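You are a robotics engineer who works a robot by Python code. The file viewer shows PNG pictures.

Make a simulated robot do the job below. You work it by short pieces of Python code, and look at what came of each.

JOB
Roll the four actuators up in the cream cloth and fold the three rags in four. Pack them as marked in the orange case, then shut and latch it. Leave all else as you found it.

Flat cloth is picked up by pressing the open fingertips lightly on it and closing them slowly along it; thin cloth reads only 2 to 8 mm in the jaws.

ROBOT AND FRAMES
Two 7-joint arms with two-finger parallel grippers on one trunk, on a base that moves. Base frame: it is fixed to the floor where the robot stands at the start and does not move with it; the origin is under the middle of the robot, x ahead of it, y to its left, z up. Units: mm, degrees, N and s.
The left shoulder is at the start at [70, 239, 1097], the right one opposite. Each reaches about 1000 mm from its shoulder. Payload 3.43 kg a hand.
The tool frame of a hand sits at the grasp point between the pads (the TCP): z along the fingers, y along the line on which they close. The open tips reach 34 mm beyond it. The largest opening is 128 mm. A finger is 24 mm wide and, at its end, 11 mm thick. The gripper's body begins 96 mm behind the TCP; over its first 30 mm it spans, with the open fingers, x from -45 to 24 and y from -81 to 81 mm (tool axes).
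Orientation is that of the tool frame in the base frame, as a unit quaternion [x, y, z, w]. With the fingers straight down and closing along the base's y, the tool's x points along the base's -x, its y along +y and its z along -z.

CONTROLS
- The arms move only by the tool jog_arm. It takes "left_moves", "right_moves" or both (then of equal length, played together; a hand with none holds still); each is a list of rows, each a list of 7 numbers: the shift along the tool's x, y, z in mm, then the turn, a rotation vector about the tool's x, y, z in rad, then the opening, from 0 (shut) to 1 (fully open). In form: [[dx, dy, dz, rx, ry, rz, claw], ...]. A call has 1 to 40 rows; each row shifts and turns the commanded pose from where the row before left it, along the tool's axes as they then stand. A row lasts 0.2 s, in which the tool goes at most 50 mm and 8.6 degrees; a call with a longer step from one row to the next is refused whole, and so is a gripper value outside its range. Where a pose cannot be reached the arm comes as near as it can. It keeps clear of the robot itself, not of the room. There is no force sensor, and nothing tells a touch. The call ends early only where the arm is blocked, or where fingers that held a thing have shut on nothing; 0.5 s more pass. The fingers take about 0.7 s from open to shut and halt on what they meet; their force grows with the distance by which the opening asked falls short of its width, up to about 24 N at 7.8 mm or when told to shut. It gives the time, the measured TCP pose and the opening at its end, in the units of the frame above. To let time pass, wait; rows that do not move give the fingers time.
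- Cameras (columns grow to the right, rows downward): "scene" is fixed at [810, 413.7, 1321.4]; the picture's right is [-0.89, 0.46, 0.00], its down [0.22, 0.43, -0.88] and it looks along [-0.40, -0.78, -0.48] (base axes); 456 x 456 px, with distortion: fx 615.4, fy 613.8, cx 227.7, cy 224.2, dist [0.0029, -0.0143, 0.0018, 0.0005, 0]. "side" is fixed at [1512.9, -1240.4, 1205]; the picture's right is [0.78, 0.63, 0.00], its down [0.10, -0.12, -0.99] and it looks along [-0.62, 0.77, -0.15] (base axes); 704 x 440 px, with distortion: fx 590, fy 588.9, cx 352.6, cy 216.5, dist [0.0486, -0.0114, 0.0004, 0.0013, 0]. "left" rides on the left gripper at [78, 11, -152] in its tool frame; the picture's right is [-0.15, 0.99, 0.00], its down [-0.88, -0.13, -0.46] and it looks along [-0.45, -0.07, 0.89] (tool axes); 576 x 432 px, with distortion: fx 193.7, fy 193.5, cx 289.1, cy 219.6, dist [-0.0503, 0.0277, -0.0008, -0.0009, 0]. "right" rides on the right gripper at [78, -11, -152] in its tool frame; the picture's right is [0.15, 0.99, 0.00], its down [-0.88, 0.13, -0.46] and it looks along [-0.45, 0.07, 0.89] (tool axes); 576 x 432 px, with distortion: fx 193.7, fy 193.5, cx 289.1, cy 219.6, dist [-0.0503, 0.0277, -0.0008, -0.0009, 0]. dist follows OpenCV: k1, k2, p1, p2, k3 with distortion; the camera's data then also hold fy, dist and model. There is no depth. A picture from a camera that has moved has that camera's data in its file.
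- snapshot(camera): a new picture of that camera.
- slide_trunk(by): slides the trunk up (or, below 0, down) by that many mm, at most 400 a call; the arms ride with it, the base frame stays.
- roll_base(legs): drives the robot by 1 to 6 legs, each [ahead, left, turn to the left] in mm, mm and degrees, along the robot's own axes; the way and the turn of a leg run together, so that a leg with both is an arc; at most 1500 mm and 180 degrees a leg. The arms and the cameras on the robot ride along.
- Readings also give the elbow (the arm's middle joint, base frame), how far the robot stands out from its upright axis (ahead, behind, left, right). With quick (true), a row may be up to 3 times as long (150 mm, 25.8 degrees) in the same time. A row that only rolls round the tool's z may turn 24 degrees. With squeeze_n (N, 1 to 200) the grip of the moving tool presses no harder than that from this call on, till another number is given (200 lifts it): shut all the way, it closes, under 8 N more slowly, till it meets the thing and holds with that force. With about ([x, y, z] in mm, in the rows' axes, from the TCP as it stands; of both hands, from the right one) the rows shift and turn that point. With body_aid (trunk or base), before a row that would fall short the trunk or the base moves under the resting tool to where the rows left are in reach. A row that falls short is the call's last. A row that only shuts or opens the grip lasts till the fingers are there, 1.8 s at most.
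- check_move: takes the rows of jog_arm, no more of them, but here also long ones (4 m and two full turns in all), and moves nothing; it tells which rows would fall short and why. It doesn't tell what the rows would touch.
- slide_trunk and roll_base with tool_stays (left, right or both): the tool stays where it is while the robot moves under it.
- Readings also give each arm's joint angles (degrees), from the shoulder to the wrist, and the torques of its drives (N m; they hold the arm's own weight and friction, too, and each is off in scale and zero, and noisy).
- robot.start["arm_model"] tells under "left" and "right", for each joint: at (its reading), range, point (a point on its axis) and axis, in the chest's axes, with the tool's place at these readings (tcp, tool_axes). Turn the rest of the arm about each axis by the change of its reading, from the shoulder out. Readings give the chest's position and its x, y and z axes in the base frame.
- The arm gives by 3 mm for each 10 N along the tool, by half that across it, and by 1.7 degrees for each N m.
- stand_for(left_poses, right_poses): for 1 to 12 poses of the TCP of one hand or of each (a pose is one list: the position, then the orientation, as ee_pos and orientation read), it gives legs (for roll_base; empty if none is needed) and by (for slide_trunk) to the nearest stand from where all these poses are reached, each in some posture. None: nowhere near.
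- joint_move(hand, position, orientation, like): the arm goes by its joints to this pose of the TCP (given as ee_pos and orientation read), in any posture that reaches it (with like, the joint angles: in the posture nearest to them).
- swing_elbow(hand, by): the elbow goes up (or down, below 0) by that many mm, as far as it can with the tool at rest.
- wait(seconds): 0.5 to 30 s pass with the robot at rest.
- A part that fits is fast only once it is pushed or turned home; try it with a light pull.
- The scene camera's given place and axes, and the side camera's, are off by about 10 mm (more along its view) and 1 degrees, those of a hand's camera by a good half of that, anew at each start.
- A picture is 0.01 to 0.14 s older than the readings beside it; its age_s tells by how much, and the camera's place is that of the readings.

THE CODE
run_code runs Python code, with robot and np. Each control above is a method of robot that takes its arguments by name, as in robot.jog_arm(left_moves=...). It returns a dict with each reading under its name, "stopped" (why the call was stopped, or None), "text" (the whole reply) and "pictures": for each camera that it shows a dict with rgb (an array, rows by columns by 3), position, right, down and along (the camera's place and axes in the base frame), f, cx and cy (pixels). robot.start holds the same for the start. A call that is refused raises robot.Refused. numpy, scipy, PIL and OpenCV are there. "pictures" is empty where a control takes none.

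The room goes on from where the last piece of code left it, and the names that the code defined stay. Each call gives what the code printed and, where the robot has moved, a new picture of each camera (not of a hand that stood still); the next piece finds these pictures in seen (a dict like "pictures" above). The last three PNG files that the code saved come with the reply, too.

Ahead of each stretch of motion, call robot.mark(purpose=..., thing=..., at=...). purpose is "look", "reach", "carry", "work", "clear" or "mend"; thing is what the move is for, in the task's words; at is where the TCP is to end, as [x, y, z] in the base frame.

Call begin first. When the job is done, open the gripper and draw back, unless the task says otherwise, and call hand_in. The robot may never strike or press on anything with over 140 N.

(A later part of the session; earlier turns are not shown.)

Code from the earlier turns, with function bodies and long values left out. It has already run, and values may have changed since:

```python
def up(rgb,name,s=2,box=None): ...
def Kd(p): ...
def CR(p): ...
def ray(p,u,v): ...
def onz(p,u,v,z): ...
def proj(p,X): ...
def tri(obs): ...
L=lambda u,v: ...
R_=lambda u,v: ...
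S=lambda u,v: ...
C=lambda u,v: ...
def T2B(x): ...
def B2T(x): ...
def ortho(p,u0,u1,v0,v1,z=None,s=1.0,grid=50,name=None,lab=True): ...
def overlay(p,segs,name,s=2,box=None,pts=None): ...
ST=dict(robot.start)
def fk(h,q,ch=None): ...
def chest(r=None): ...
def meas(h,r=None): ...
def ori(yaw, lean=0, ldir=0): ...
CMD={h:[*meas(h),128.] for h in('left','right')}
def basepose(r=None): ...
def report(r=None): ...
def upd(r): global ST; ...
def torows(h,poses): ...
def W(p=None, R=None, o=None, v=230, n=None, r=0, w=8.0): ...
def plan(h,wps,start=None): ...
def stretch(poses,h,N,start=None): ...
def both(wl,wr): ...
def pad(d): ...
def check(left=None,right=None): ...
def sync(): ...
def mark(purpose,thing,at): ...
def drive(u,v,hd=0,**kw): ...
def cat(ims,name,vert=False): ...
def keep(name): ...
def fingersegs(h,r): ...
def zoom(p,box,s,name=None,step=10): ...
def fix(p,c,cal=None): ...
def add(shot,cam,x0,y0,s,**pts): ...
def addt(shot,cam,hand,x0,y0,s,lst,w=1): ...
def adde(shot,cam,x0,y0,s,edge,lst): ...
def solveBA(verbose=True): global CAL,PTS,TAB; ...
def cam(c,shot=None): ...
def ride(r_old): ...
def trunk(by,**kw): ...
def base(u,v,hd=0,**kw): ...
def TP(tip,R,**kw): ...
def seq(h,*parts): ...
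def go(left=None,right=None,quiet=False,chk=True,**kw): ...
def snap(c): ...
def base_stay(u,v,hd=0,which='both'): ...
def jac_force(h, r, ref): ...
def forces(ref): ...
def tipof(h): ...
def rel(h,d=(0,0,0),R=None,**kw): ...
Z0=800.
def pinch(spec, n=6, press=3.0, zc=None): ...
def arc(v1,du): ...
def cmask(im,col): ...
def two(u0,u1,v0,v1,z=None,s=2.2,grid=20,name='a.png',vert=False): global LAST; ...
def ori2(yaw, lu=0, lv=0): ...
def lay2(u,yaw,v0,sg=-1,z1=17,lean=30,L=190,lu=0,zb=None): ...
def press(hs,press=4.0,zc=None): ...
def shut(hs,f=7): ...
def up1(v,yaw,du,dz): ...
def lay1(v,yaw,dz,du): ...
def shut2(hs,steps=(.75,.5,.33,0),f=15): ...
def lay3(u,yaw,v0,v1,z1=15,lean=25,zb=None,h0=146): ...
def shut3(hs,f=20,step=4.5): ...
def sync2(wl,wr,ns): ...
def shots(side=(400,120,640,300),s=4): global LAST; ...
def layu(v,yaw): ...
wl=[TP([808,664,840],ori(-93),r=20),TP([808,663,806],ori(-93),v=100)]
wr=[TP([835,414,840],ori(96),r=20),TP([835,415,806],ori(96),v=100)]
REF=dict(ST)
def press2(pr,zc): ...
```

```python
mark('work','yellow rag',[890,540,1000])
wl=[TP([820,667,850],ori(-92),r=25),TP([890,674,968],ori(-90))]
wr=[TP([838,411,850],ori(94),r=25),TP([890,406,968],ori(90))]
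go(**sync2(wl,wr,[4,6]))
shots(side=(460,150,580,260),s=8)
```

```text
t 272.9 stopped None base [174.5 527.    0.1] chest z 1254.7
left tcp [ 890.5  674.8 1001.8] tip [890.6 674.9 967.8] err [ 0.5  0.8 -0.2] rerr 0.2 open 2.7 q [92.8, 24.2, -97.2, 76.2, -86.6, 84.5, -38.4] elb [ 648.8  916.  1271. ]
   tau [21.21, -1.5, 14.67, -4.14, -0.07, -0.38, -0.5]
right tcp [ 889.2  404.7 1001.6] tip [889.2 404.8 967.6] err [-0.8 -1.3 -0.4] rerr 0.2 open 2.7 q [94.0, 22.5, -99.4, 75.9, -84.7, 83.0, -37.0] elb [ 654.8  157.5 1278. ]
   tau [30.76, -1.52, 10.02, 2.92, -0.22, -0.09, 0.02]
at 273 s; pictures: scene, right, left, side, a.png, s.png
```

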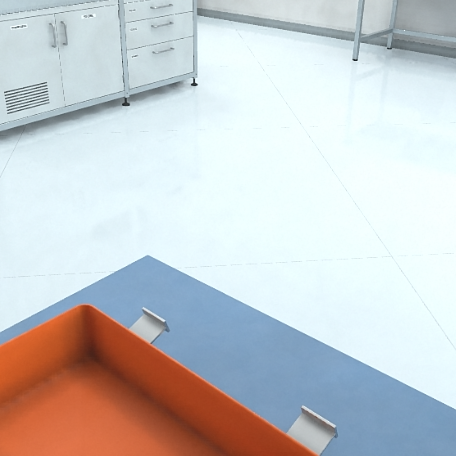

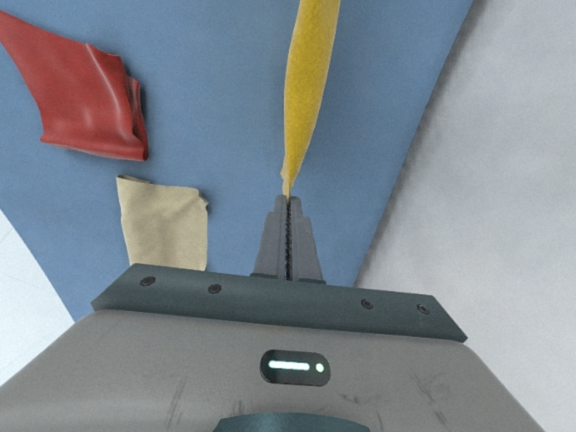

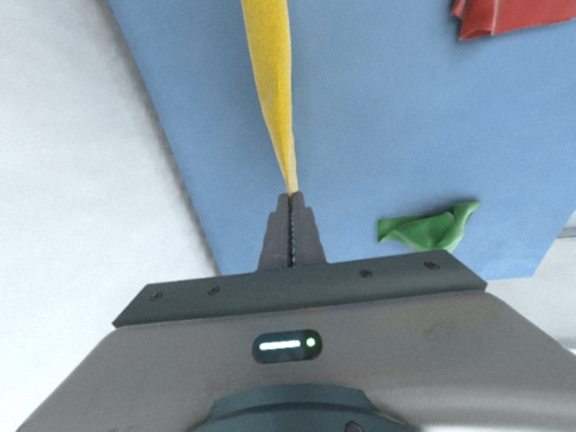

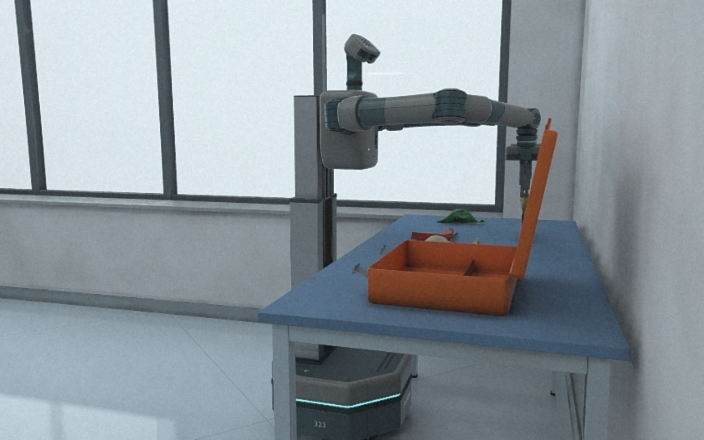

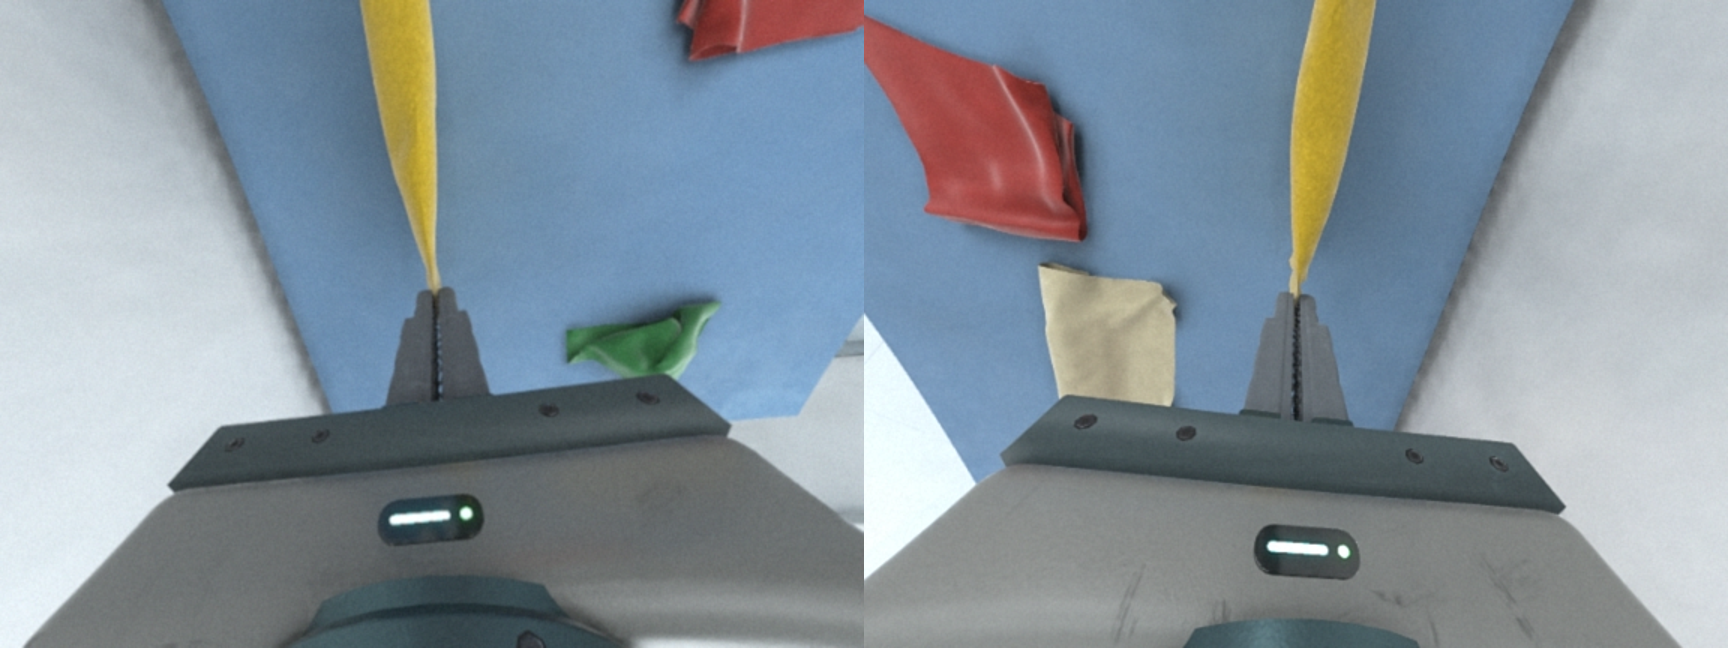

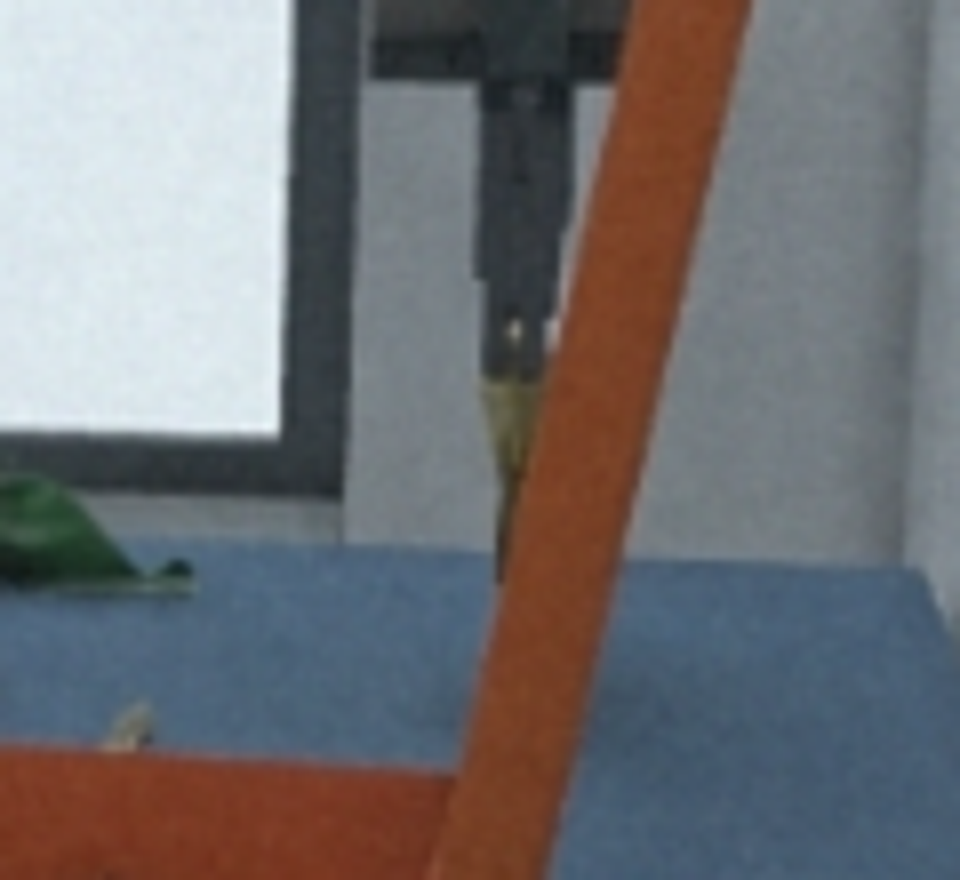

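```python
def lay1(v,yaw,u0,u1,lean=38,z1=16,h0=143):
    sg=np.sign(u1-u0);L=abs(u1-u0)
    return [TP([u0+sg*12,v,Z0+h0],ori2(yaw,sg*2,0),v=110,r=12),TP([u0+sg*(L-100),v,Z0+98],ori2(yaw,sg*lean*.45,0),v=130,r=35),TP([u1,v,Z0+z1],ori2(yaw,sg*lean,0),v=130)]
mark('work','yellow rag',[690,540,843])
go(**both(lay1(674,-90,890,712),lay1(406,90,890,712)))
two(660,900,370,710,s=2.4)
```

```text
t 276.0 stopped None base [174.5 527.    0.1] chest z 1247.3
left tcp [691.8 675.3 842.3] tip [712.8 675.5 815.5] err [ 0.8  1.3 -0.5] rerr 0.4 open 2.7 q [73.5, 35.2, -114.0, 131.9, -160.4, 87.4, 19.6] elb [ 593.3  993.3 1130. ]
   tau [14.53, -0.59, 12.02, -0.5, -0.53, -0.15, -0.42]
right tcp [690.  405.6 842.4] tip [710.9 405.6 815.6] err [-1.1 -0.4 -0.4] rerr 0.2 open 2.7 q [76.0, 31.2, -117.2, 131.4, -159.0, 88.0, 24.3] elb [ 613.4   94.5 1141. ]
   tau [21.0, -0.43, 8.14, 8.06, -0.77, 0.36, -0.02]
at 276 s; pictures: scene, right, left, side, a.png
```

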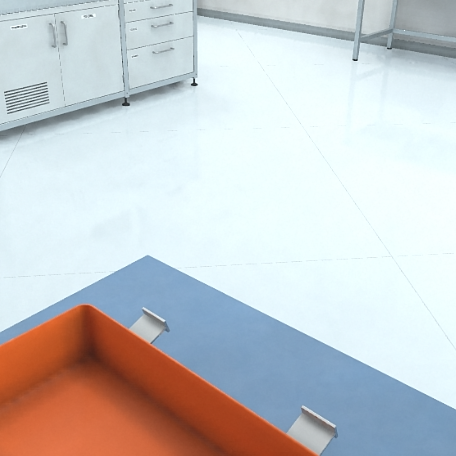

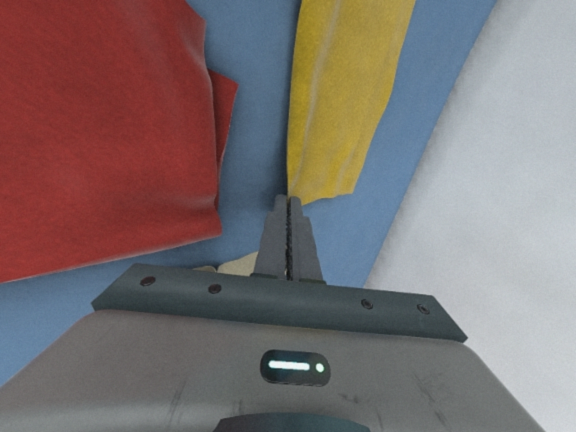

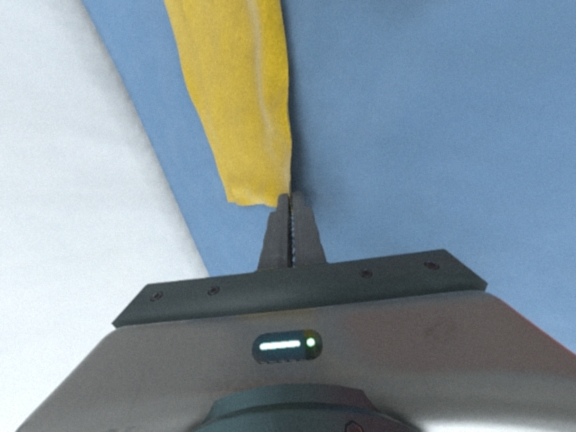

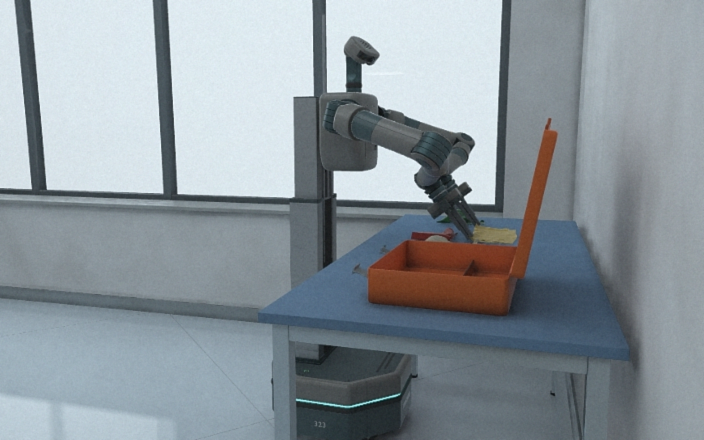

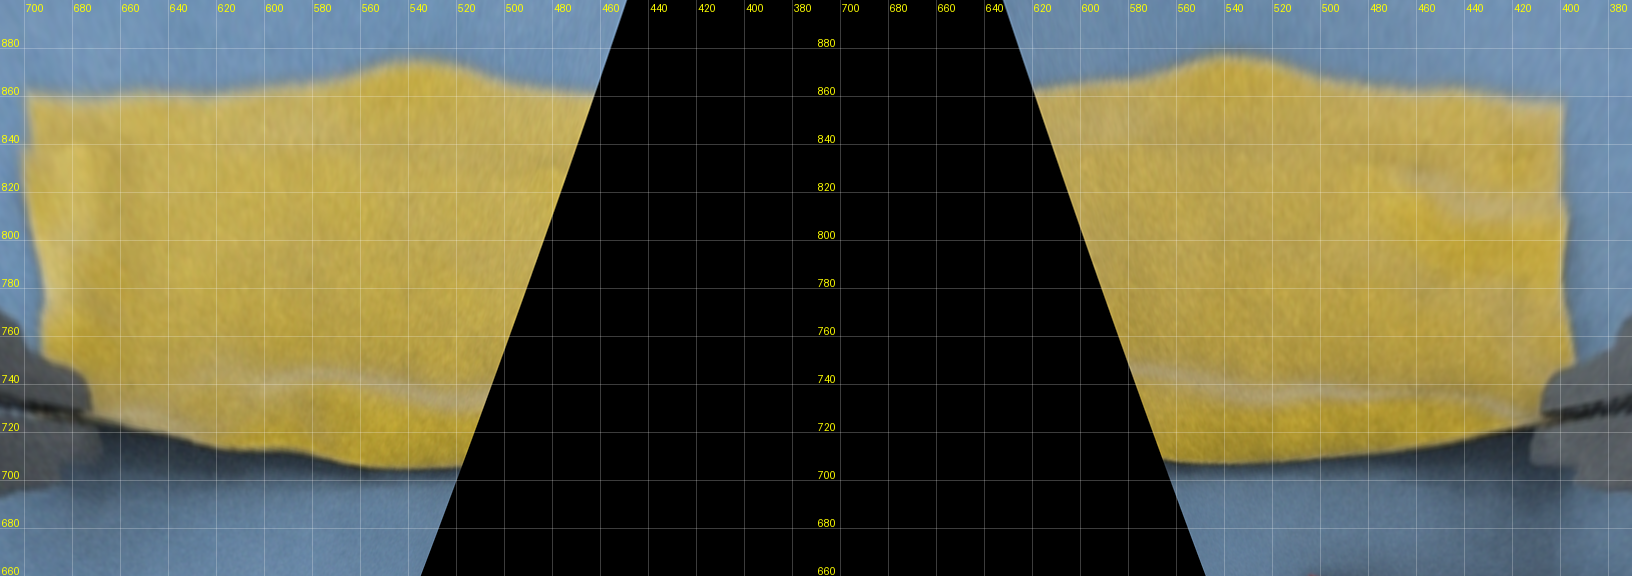

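```python
mark('clear','yellow rag',[690,540,900])
go(left=[(CMD['left'][0],CMD['left'][1],20.)],right=[(CMD['right'][0],CMD['right'][1],20.)],squeeze_n=200,chk=False,quiet=True)
mark('reach','yellow rag',[780,545,925])
wl=[TP([690,680,852],ori2(-90,-34,0),r=20,o=20),TP([700,660,900],ori2(-160,-8,0),r=40,o=38),TP([706,546,890],ori(180),o=45)]
wr=[TP([690,400,852],ori2(90,-34,0),r=20,o=20),TP([815,420,905],ori2(20,-8,0),r=40,o=38),TP([858,546,890],ori(0),o=45)]
go(**sync2(wl,wr,[3,10,5]))
two(660,900,370,720,s=2.4)
```

```text
t 281.0 stopped None base [174.5 527.    0.2] chest z 1247.4
left tcp [706.9 547.2 923.3] tip [706.9 547.2 889.3] err [ 0.9  1.2 -0.7] rerr 0.2 open 45.6 q [98.5, 15.3, -114.6, 106.7, -88.7, 66.4, -90.8] elb [ 663.4  854.7 1296. ]
   tau [18.39, -0.63, 14.17, -3.91, -0.06, -0.39, -0.42]
right tcp [857.4 545.3 923.1] tip [857.5 545.3 889.1] err [-0.6 -0.7 -0.9] rerr 0.3 open 45.6 q [78.9, 8.5, -84.4, 71.4, -102.0, 90.0, 62.7] elb [ 667.4  260.5 1168. ]
   tau [30.43, -1.41, 9.98, 6.05, -0.24, -0.12, -0.09]
at 281 s; pictures: scene, right, left, side, a.png
```

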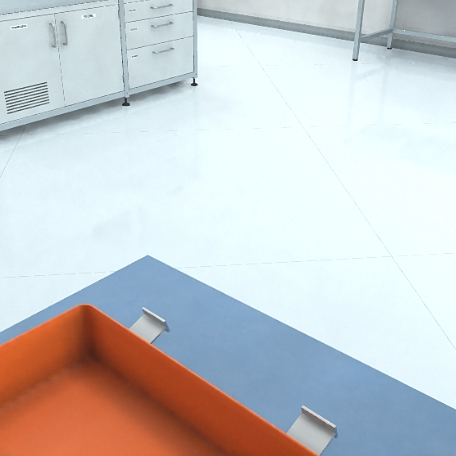

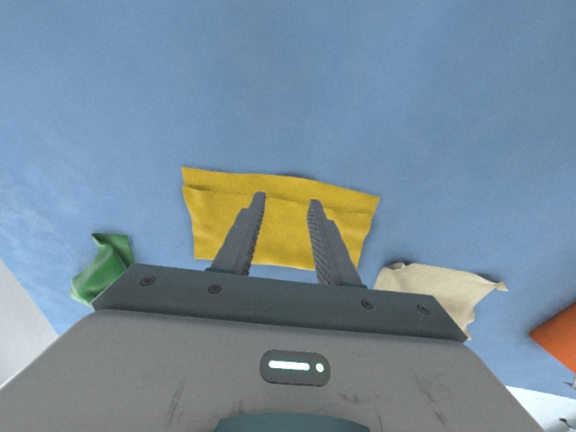

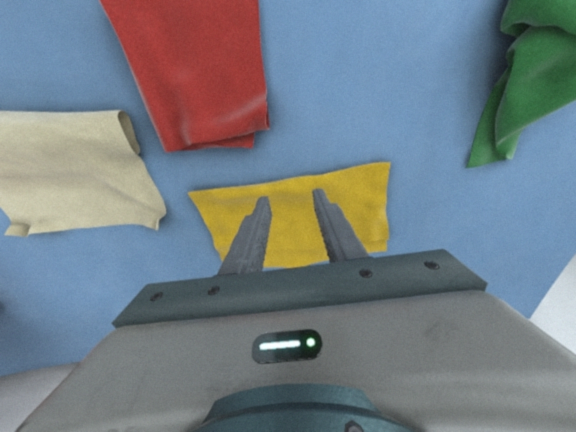

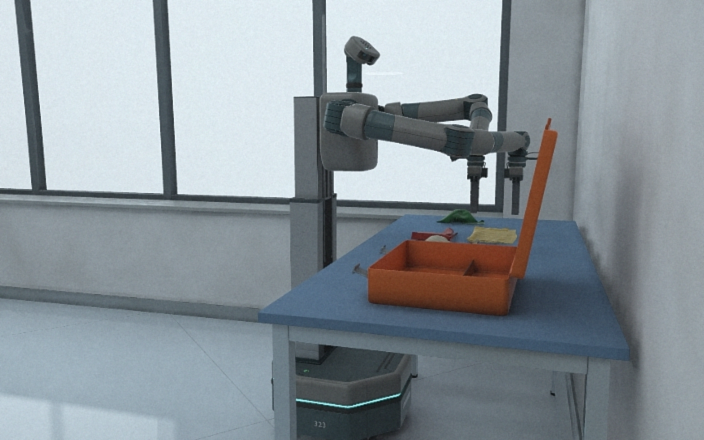

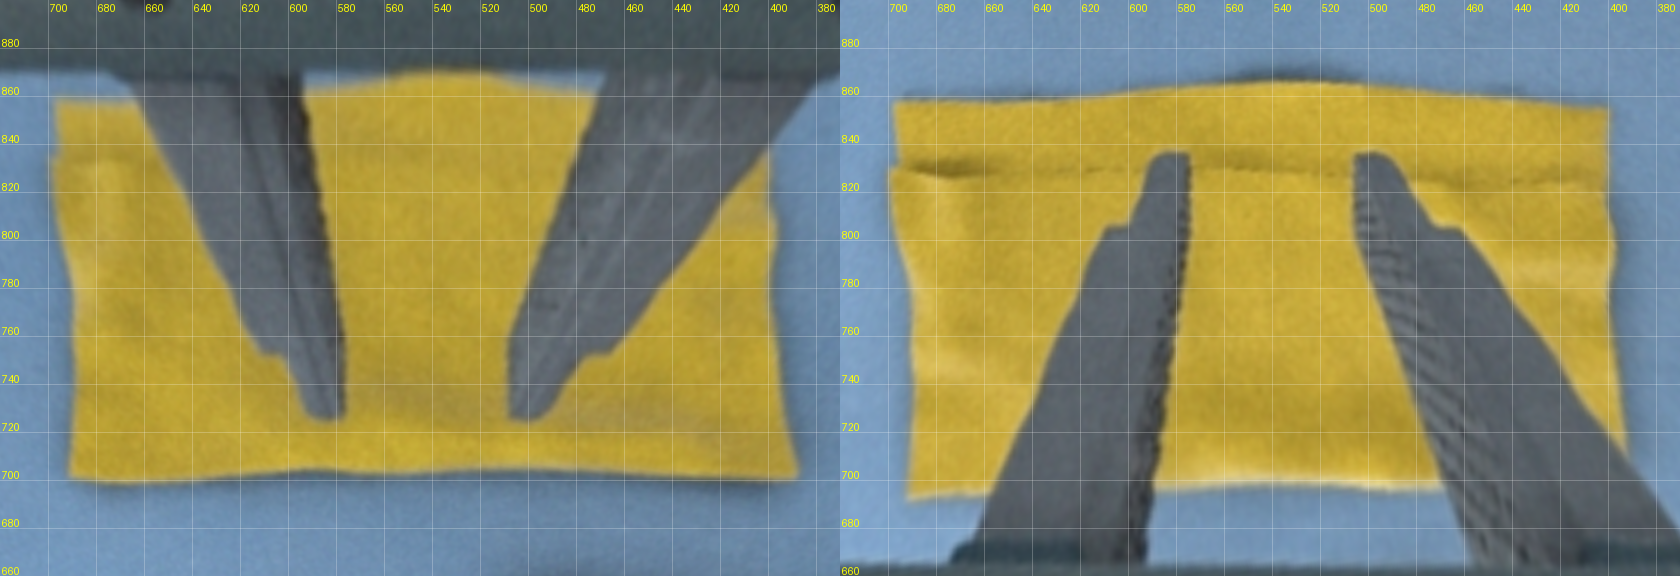

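```python
mark('work','yellow rag',[835,546,836])
wr=[TP([816,546,835],ori(0),o=115,r=15),TP([814,546,806],ori(0),o=115,v=100)]
wl=[TP([700,546,872],ori(180),o=45)]
go(**both(wl,wr),quiet=True)
REF=dict(ST)
press2({'right':2.5},802.5); forces(REF)
t=tipof('right')
go(right=plan('right',[TP(t+[22,0,0],ori(0),n=4)]))
forces(REF)
two(660,900,370,720,s=2.4)
```

```text
F {'left': [0.6, -0.1, 0.2], 'right': [-0.6, -0.1, 4.1]}
t 284.2 stopped None base [174.5 527.    0.1] chest z 1247.4
left tcp [701.1 547.3 905. ] tip [701.1 547.3 871. ] err [ 1.1  1.3 -1. ] rerr 0.2 open 45.6 q [97.5, 14.7, -116.3, 107.0, -90.4, 64.6, -89.5] elb [ 665.4  851.7 1288. ]
   tau [19.14, -0.96, 14.05, -4.03, -0.02, -0.37, -0.45]
right tcp [835.1 545.6 836.7] tip [835.  545.7 802.7] err [-0.9 -0.4  1.5] rerr 0.3 open 114.8 q [72.3, 8.7, -87.6, 71.9, -106.7, 84.1, 64.0] elb [ 654.9  259.2 1119. ]
   tau [28.0, -1.49, 8.36, 5.07, -0.54, -0.26, -0.11]
F {'left': [-0.0, -0.2, -1.5], 'right': [-1.5, 0.3, 3.6]}
at 284 s; pictures: scene, right, left, side, a.png
```

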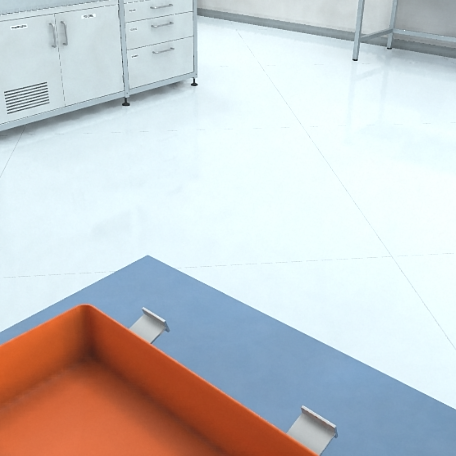

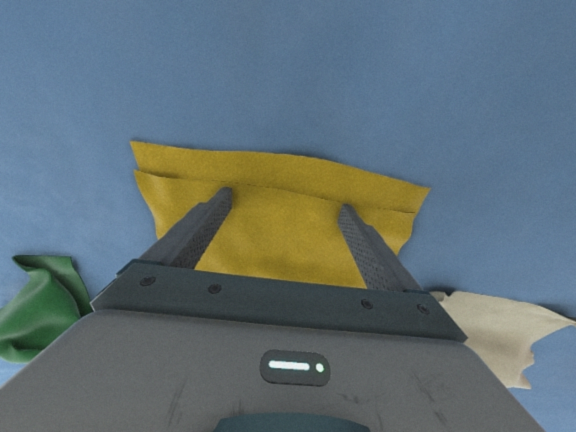

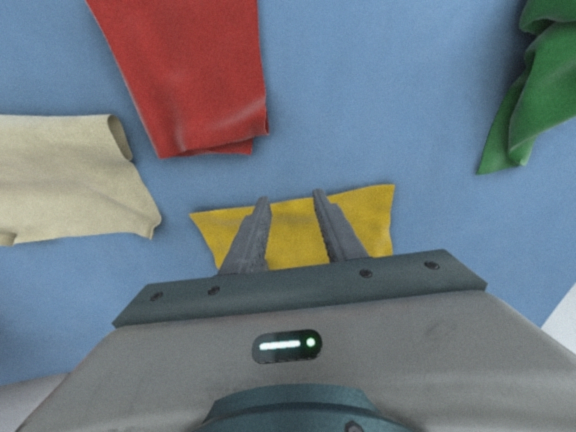

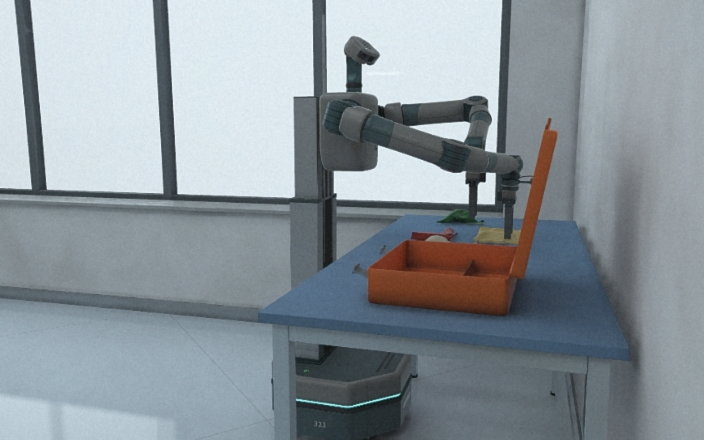

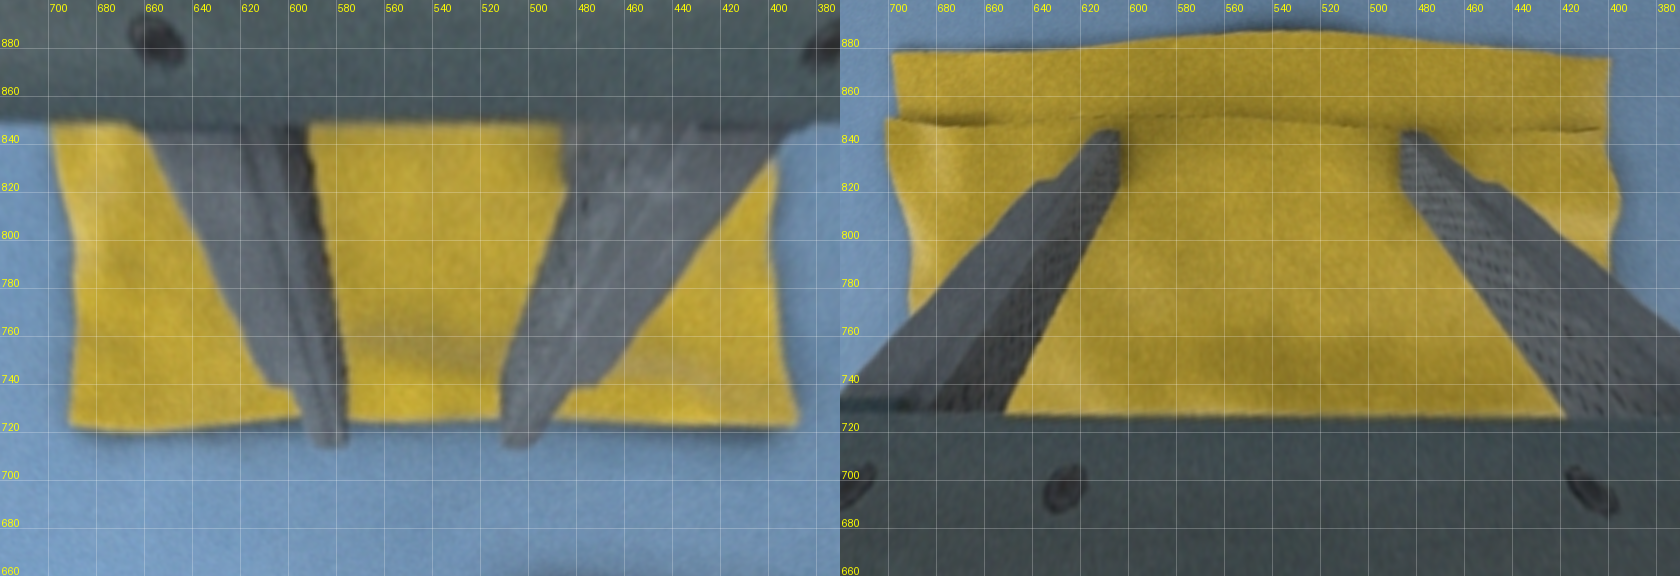

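```python
mark('mend','yellow rag',[837,546,836])
R=ori(0)
go(right=plan('right',[TP([836,546,810],R,n=2)]),quiet=True)
go(right=plan('right',[TP([837,546,810],R,o=44,n=2),TP([837,546,806],R,n=1)]),quiet=True)
REF=dict(ST)
press2({'right':6.5},802.7); forces(REF)
shut3(['right']); forces(REF)
two(660,900,370,720,s=2.4)
```

```text
F {'left': [-0.4, 0.2, 1.0], 'right': [-0.2, -1.9, 11.3]}
t 289.6 stopped None base [174.5 527.    0.2] chest z 1247.4
left tcp [700.8 547.5 905.3] tip [700.9 547.5 871.3] err [ 0.8  1.5 -0.7] rerr 0.2 open 45.6 q [97.4, 14.7, -116.3, 106.9, -90.4, 64.6, -89.6] elb [ 665.4  851.7 1288. ]
   tau [18.98, -0.76, 14.48, -3.4, 0.02, -0.34, -0.45]
right tcp [836.8 546.7 836.5] tip [837.1 546.8 802.5] err [-0.2  0.7  5.3] rerr 0.4 open 3.0 q [72.3, 8.6, -87.7, 71.7, -107.0, 83.8, 63.8] elb [ 655.3  260.2 1119. ]
   tau [22.02, -0.81, 6.29, 5.01, -0.36, 0.02, -0.01]
F {'left': [0.3, -0.2, -0.4], 'right': [-0.4, 0.5, 12.2]}
at 290 s; pictures: scene, right, side, a.png
```

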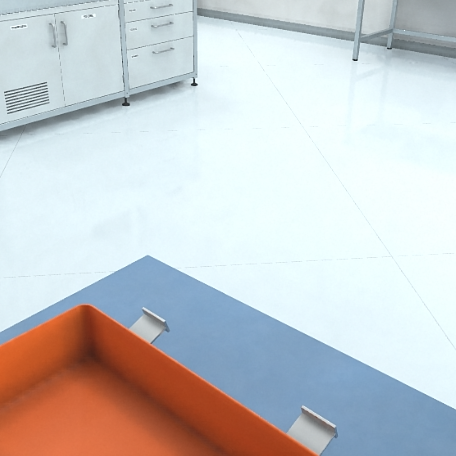

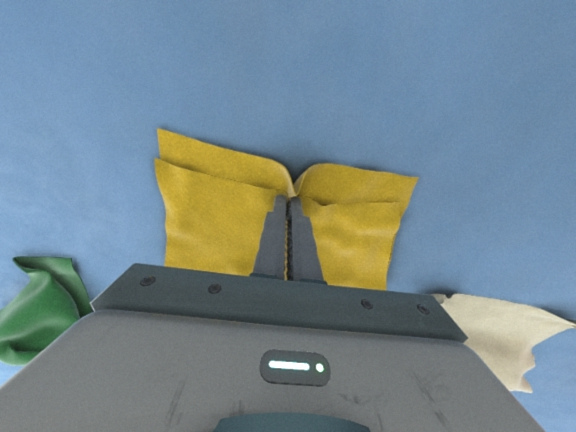

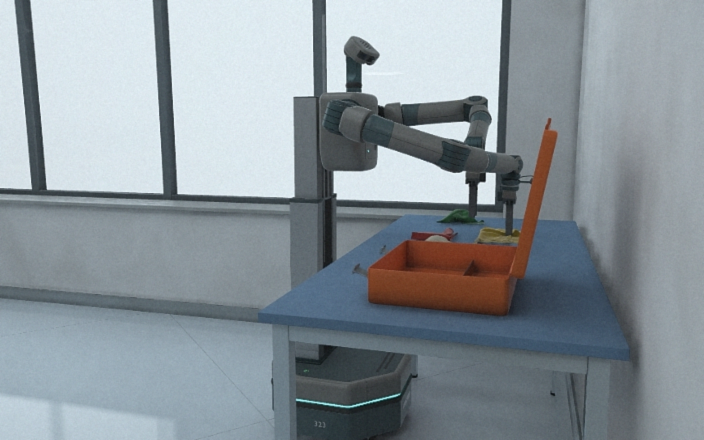

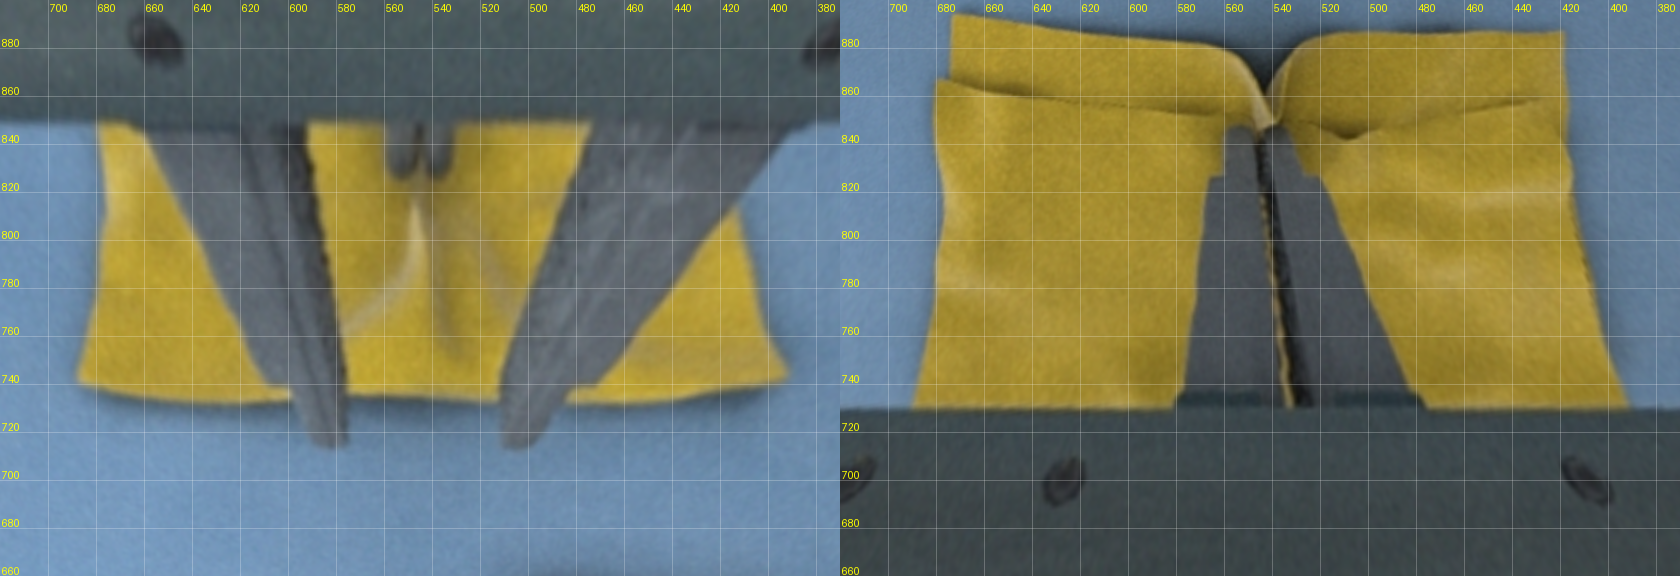

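```python
go(right=plan('right',[TP([838,546,830],R,n=3),TP([848,546,842],R,n=2)]))
two(660,920,370,720,s=2.4)
zoom(snap('side'),(460,210,540,260),12,'s.png')
```

```text
t 291.0 stopped None base [174.5 527.    0.1] chest z 1247.3
left tcp [701.3 547.3 905.2] tip [701.4 547.3 871.2] err [ 1.3  1.3 -0.8] rerr 0.2 open 45.6 q [97.5, 14.8, -116.3, 107.1, -90.4, 64.6, -89.4] elb [ 665.4  851.7 1288. ]
   tau [19.0, -1.41, 14.22, -3.81, 0.04, -0.24, -0.42]
right tcp [847.5 545.2 875. ] tip [847.6 545.2 841. ] err [-0.5 -0.8 -1. ] rerr 0.2 open 3.0 q [75.3, 8.6, -86.2, 71.7, -104.7, 86.7, 63.2] elb [ 661.6  259.7 1141. ]
   tau [30.99, -2.58, 10.08, 5.85, -0.11, 0.03, -0.06]
at 291 s; pictures: scene, right, side, a.png, s.png
```

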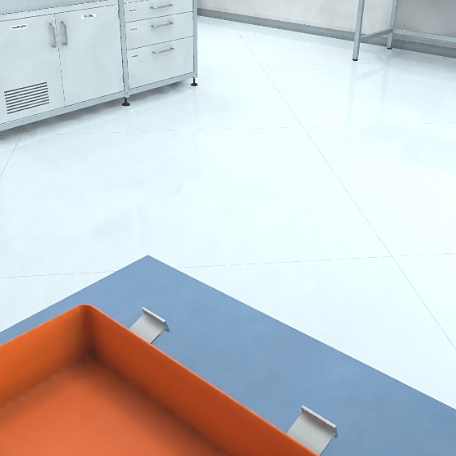

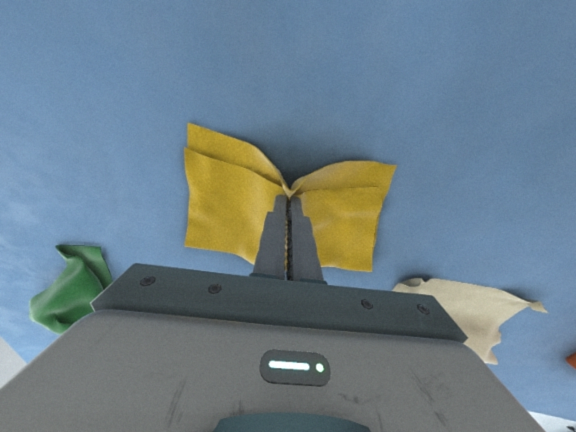

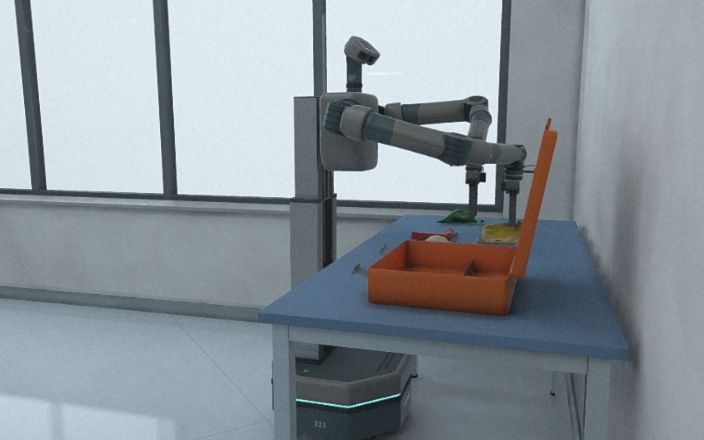

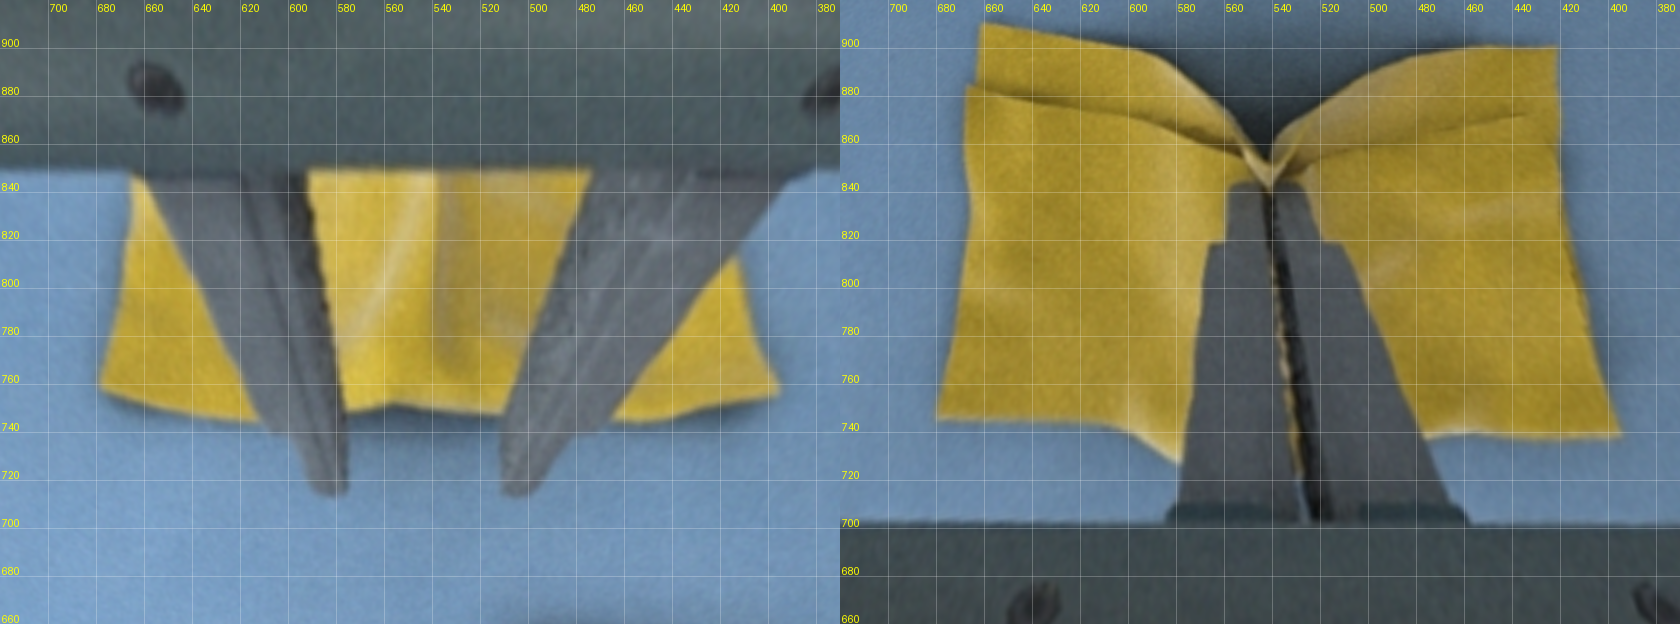

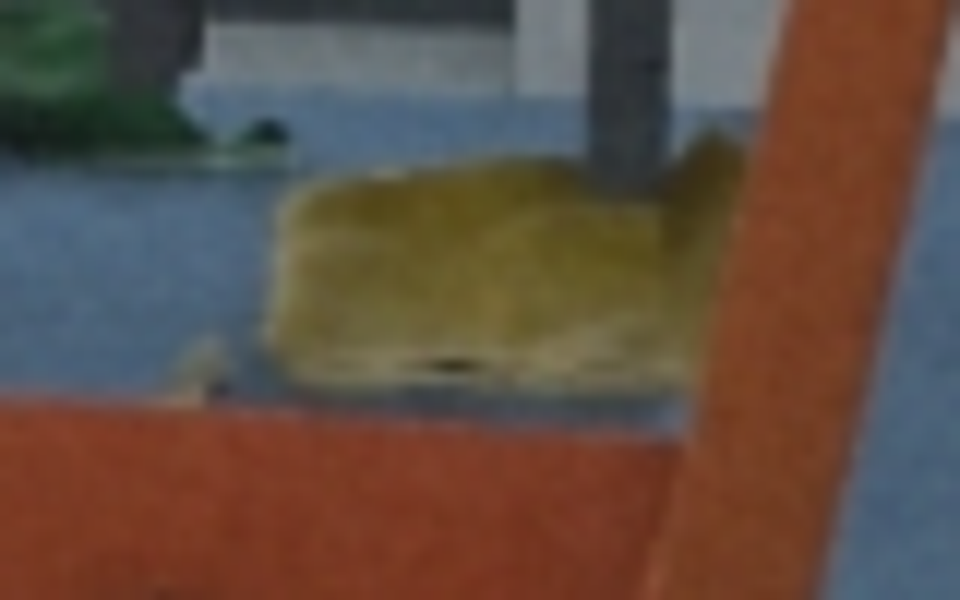

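```python
mark('reach','yellow rag',[759,540,836])
wr=[TP([848,546,838],ori2(0,10,0),n=3),TP([848,546,830],ori2(0,12,0),n=4)]
wl=[TP([745,541,850],ori(180),o=48,n=3,r=10),TP([759,540,807],ori(180),n=4)]
go(**both(wl,wr))
REF=dict(ST)
two(700,920,370,720,s=2.4)
```

```text
t 293.3 stopped None base [174.5 527.    0.1] chest z 1247.3
left tcp [760.1 541.1 840.6] tip [760.2 541.3 806.6] err [ 1.1  1.1 -0.4] rerr 0.4 open 45.6 q [90.3, 11.6, -117.4, 91.8, -91.2, 62.9, -99.8] elb [ 671.   828.8 1235. ]
   tau [19.75, -0.58, 14.24, -3.46, -0.02, -0.4, -0.4]
right tcp [854.8 545.2 861.9] tip [848.  545.2 828.6] err [-0.2 -0.8 -1.4] rerr 0.4 open 3.0 q [74.6, 2.6, -84.4, 53.4, -96.4, 91.8, 50.6] elb [ 662.  305. 1137.]
   tau [31.47, -2.68, 8.57, 6.25, -0.02, 0.1, -0.02]
at 293 s; pictures: scene, right, left, side, a.png
```

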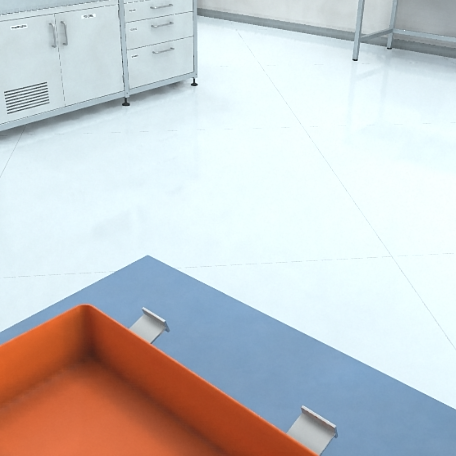

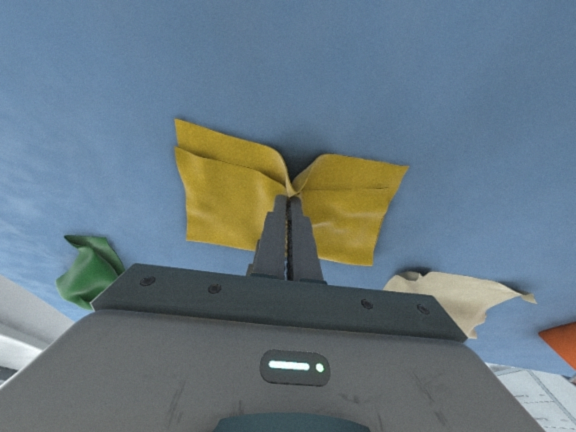

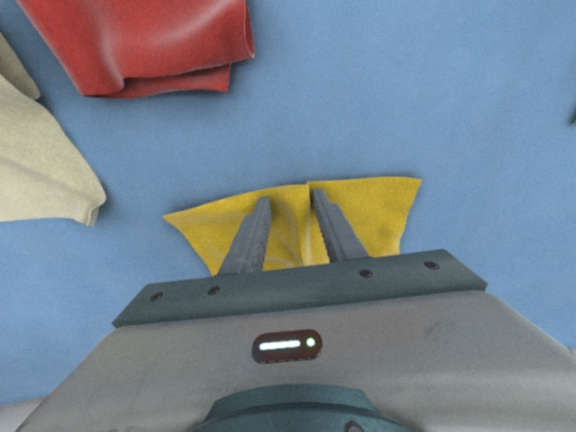

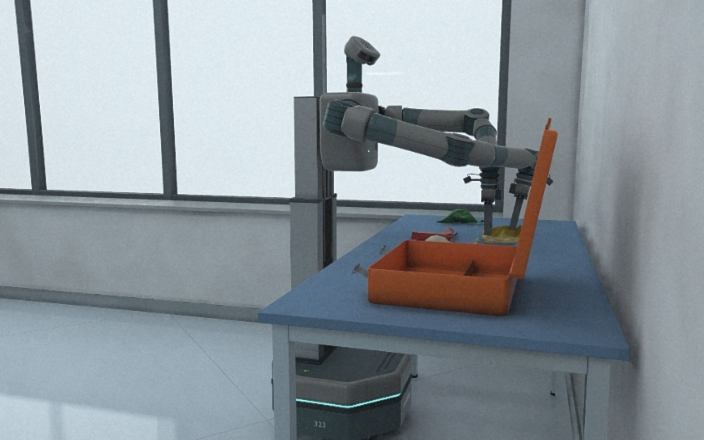

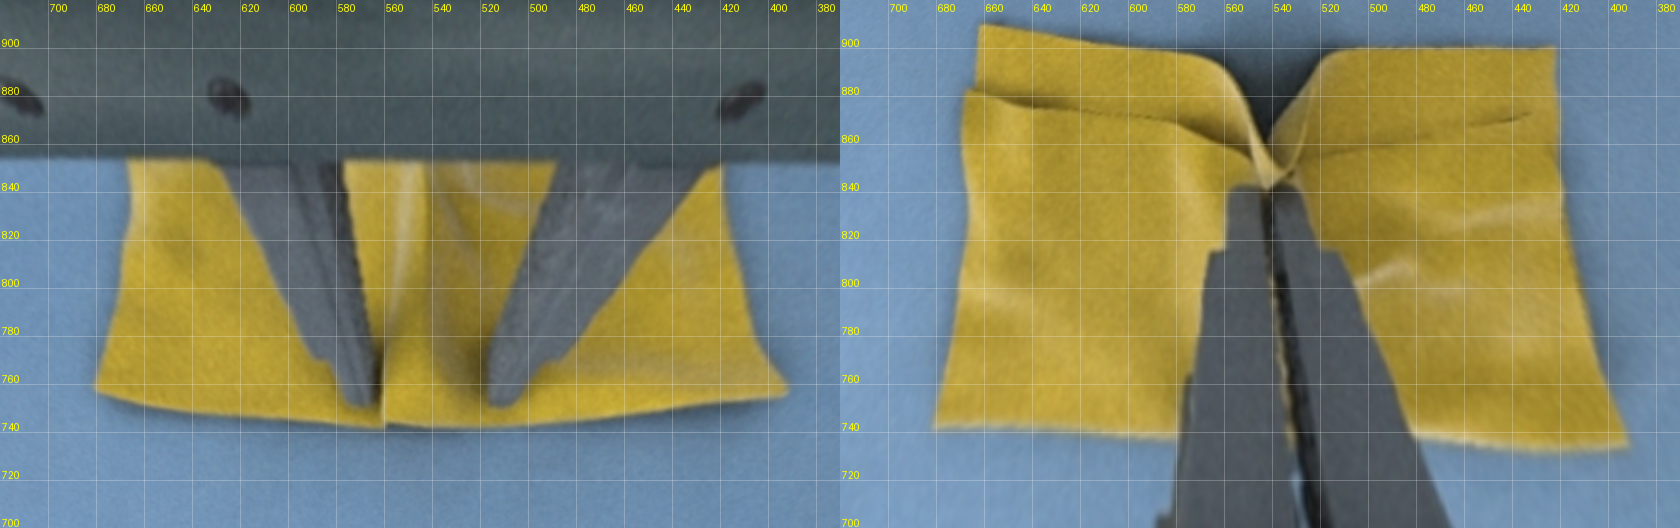

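```python
press2({'left':7.5},802.5); forces(REF)
shut3(['left']); forces(REF)
two(700,920,370,720,s=2.4)
```

```text
F {'left': [-0.5, 0.1, 14.8], 'right': [0.1, -0.0, 0.2]}
t 298.1 stopped None base [174.6 527.1   0.2] chest z 1247.3
left tcp [761.  541.  835.8] tip [761.2 541.1 801.8] err [2.  1.  6.4] rerr 0.3 open 5.7 q [89.6, 11.5, -117.4, 91.1, -91.6, 62.7, -99.9] elb [ 670.5  827.9 1230. ]
   tau [13.96, -2.23, 8.04, -3.76, -0.16, -0.58, -0.51]
right tcp [854.  545.4 862.4] tip [847.2 545.5 829.1] err [-1.1 -0.6 -0.9] rerr 0.4 open 3.0 q [74.6, 2.4, -84.4, 53.1, -96.4, 91.8, 50.4] elb [ 661.5  306.3 1137. ]
   tau [32.17, -2.91, 8.53, 5.76, -0.09, -0.02, -0.08]
F {'left': [-1.0, 0.4, 15.1], 'right': [-0.7, -0.1, -0.4]}
at 298 s; pictures: scene, left, side, a.png
```

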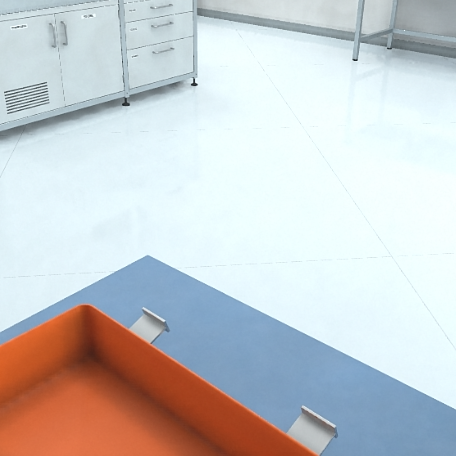

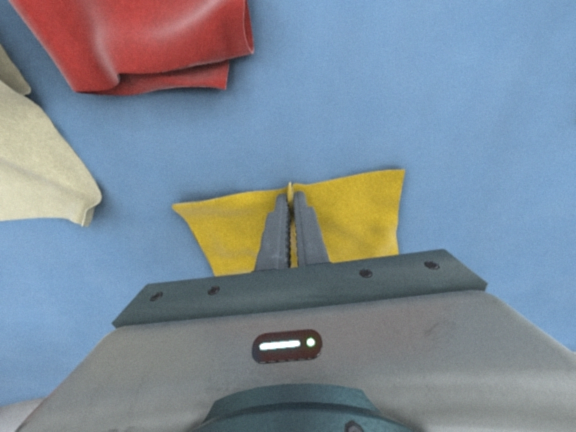

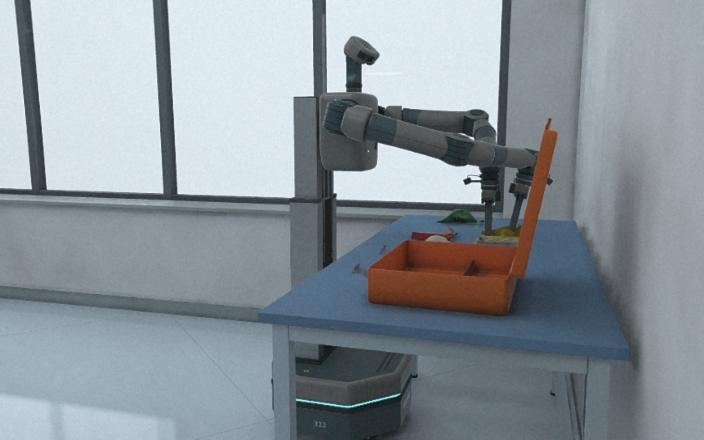

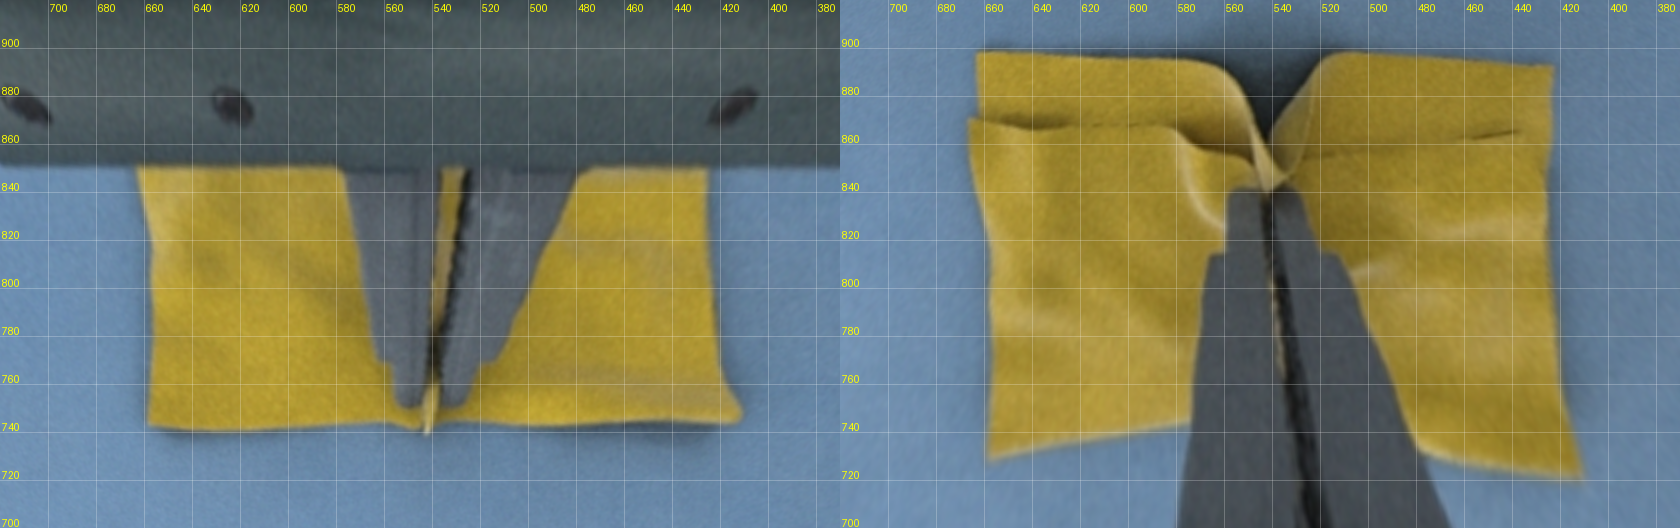

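```python
mark('work','yellow rag',[800,600,1000])
wl=[TP([759,543,835],ori2(180,-3,0),r=20),TP([745,590,962],ori2(180,-6,0))]
wr=[TP([848,546,845],ori2(0,9,0),r=20),TP([835,590,966],ori2(0,5,0))]
go(**sync2(wl,wr,[3,7]))
shots(side=(440,150,560,260),s=8)
```

```text
t 300.8 stopped None base [174.5 527.    0.1] chest z 1247.3
left tcp [743.2 591.6 995.4] tip [746.9 591.6 961.6] err [ 1.8  1.6 -0.4] rerr 0.2 open 3.4 q [106.3, 21.6, -113.7, 109.8, -87.8, 68.2, -94.3] elb [ 641.4  900.7 1350. ]
   tau [18.57, -1.98, 14.38, -3.5, 0.4, -0.22, -0.47]
right tcp [837.2 590.1 999. ] tip [834.1 590.2 965.1] err [-0.8  0.1 -0.9] rerr 0.2 open 3.0 q [84.3, 2.9, -81.2, 67.3, -94.2, 97.6, 64.2] elb [ 673.9  302.2 1210. ]
   tau [32.15, -1.27, 9.95, 4.75, -0.61, -0.25, -0.07]
at 301 s; pictures: scene, right, left, side, a.png, s.png
```

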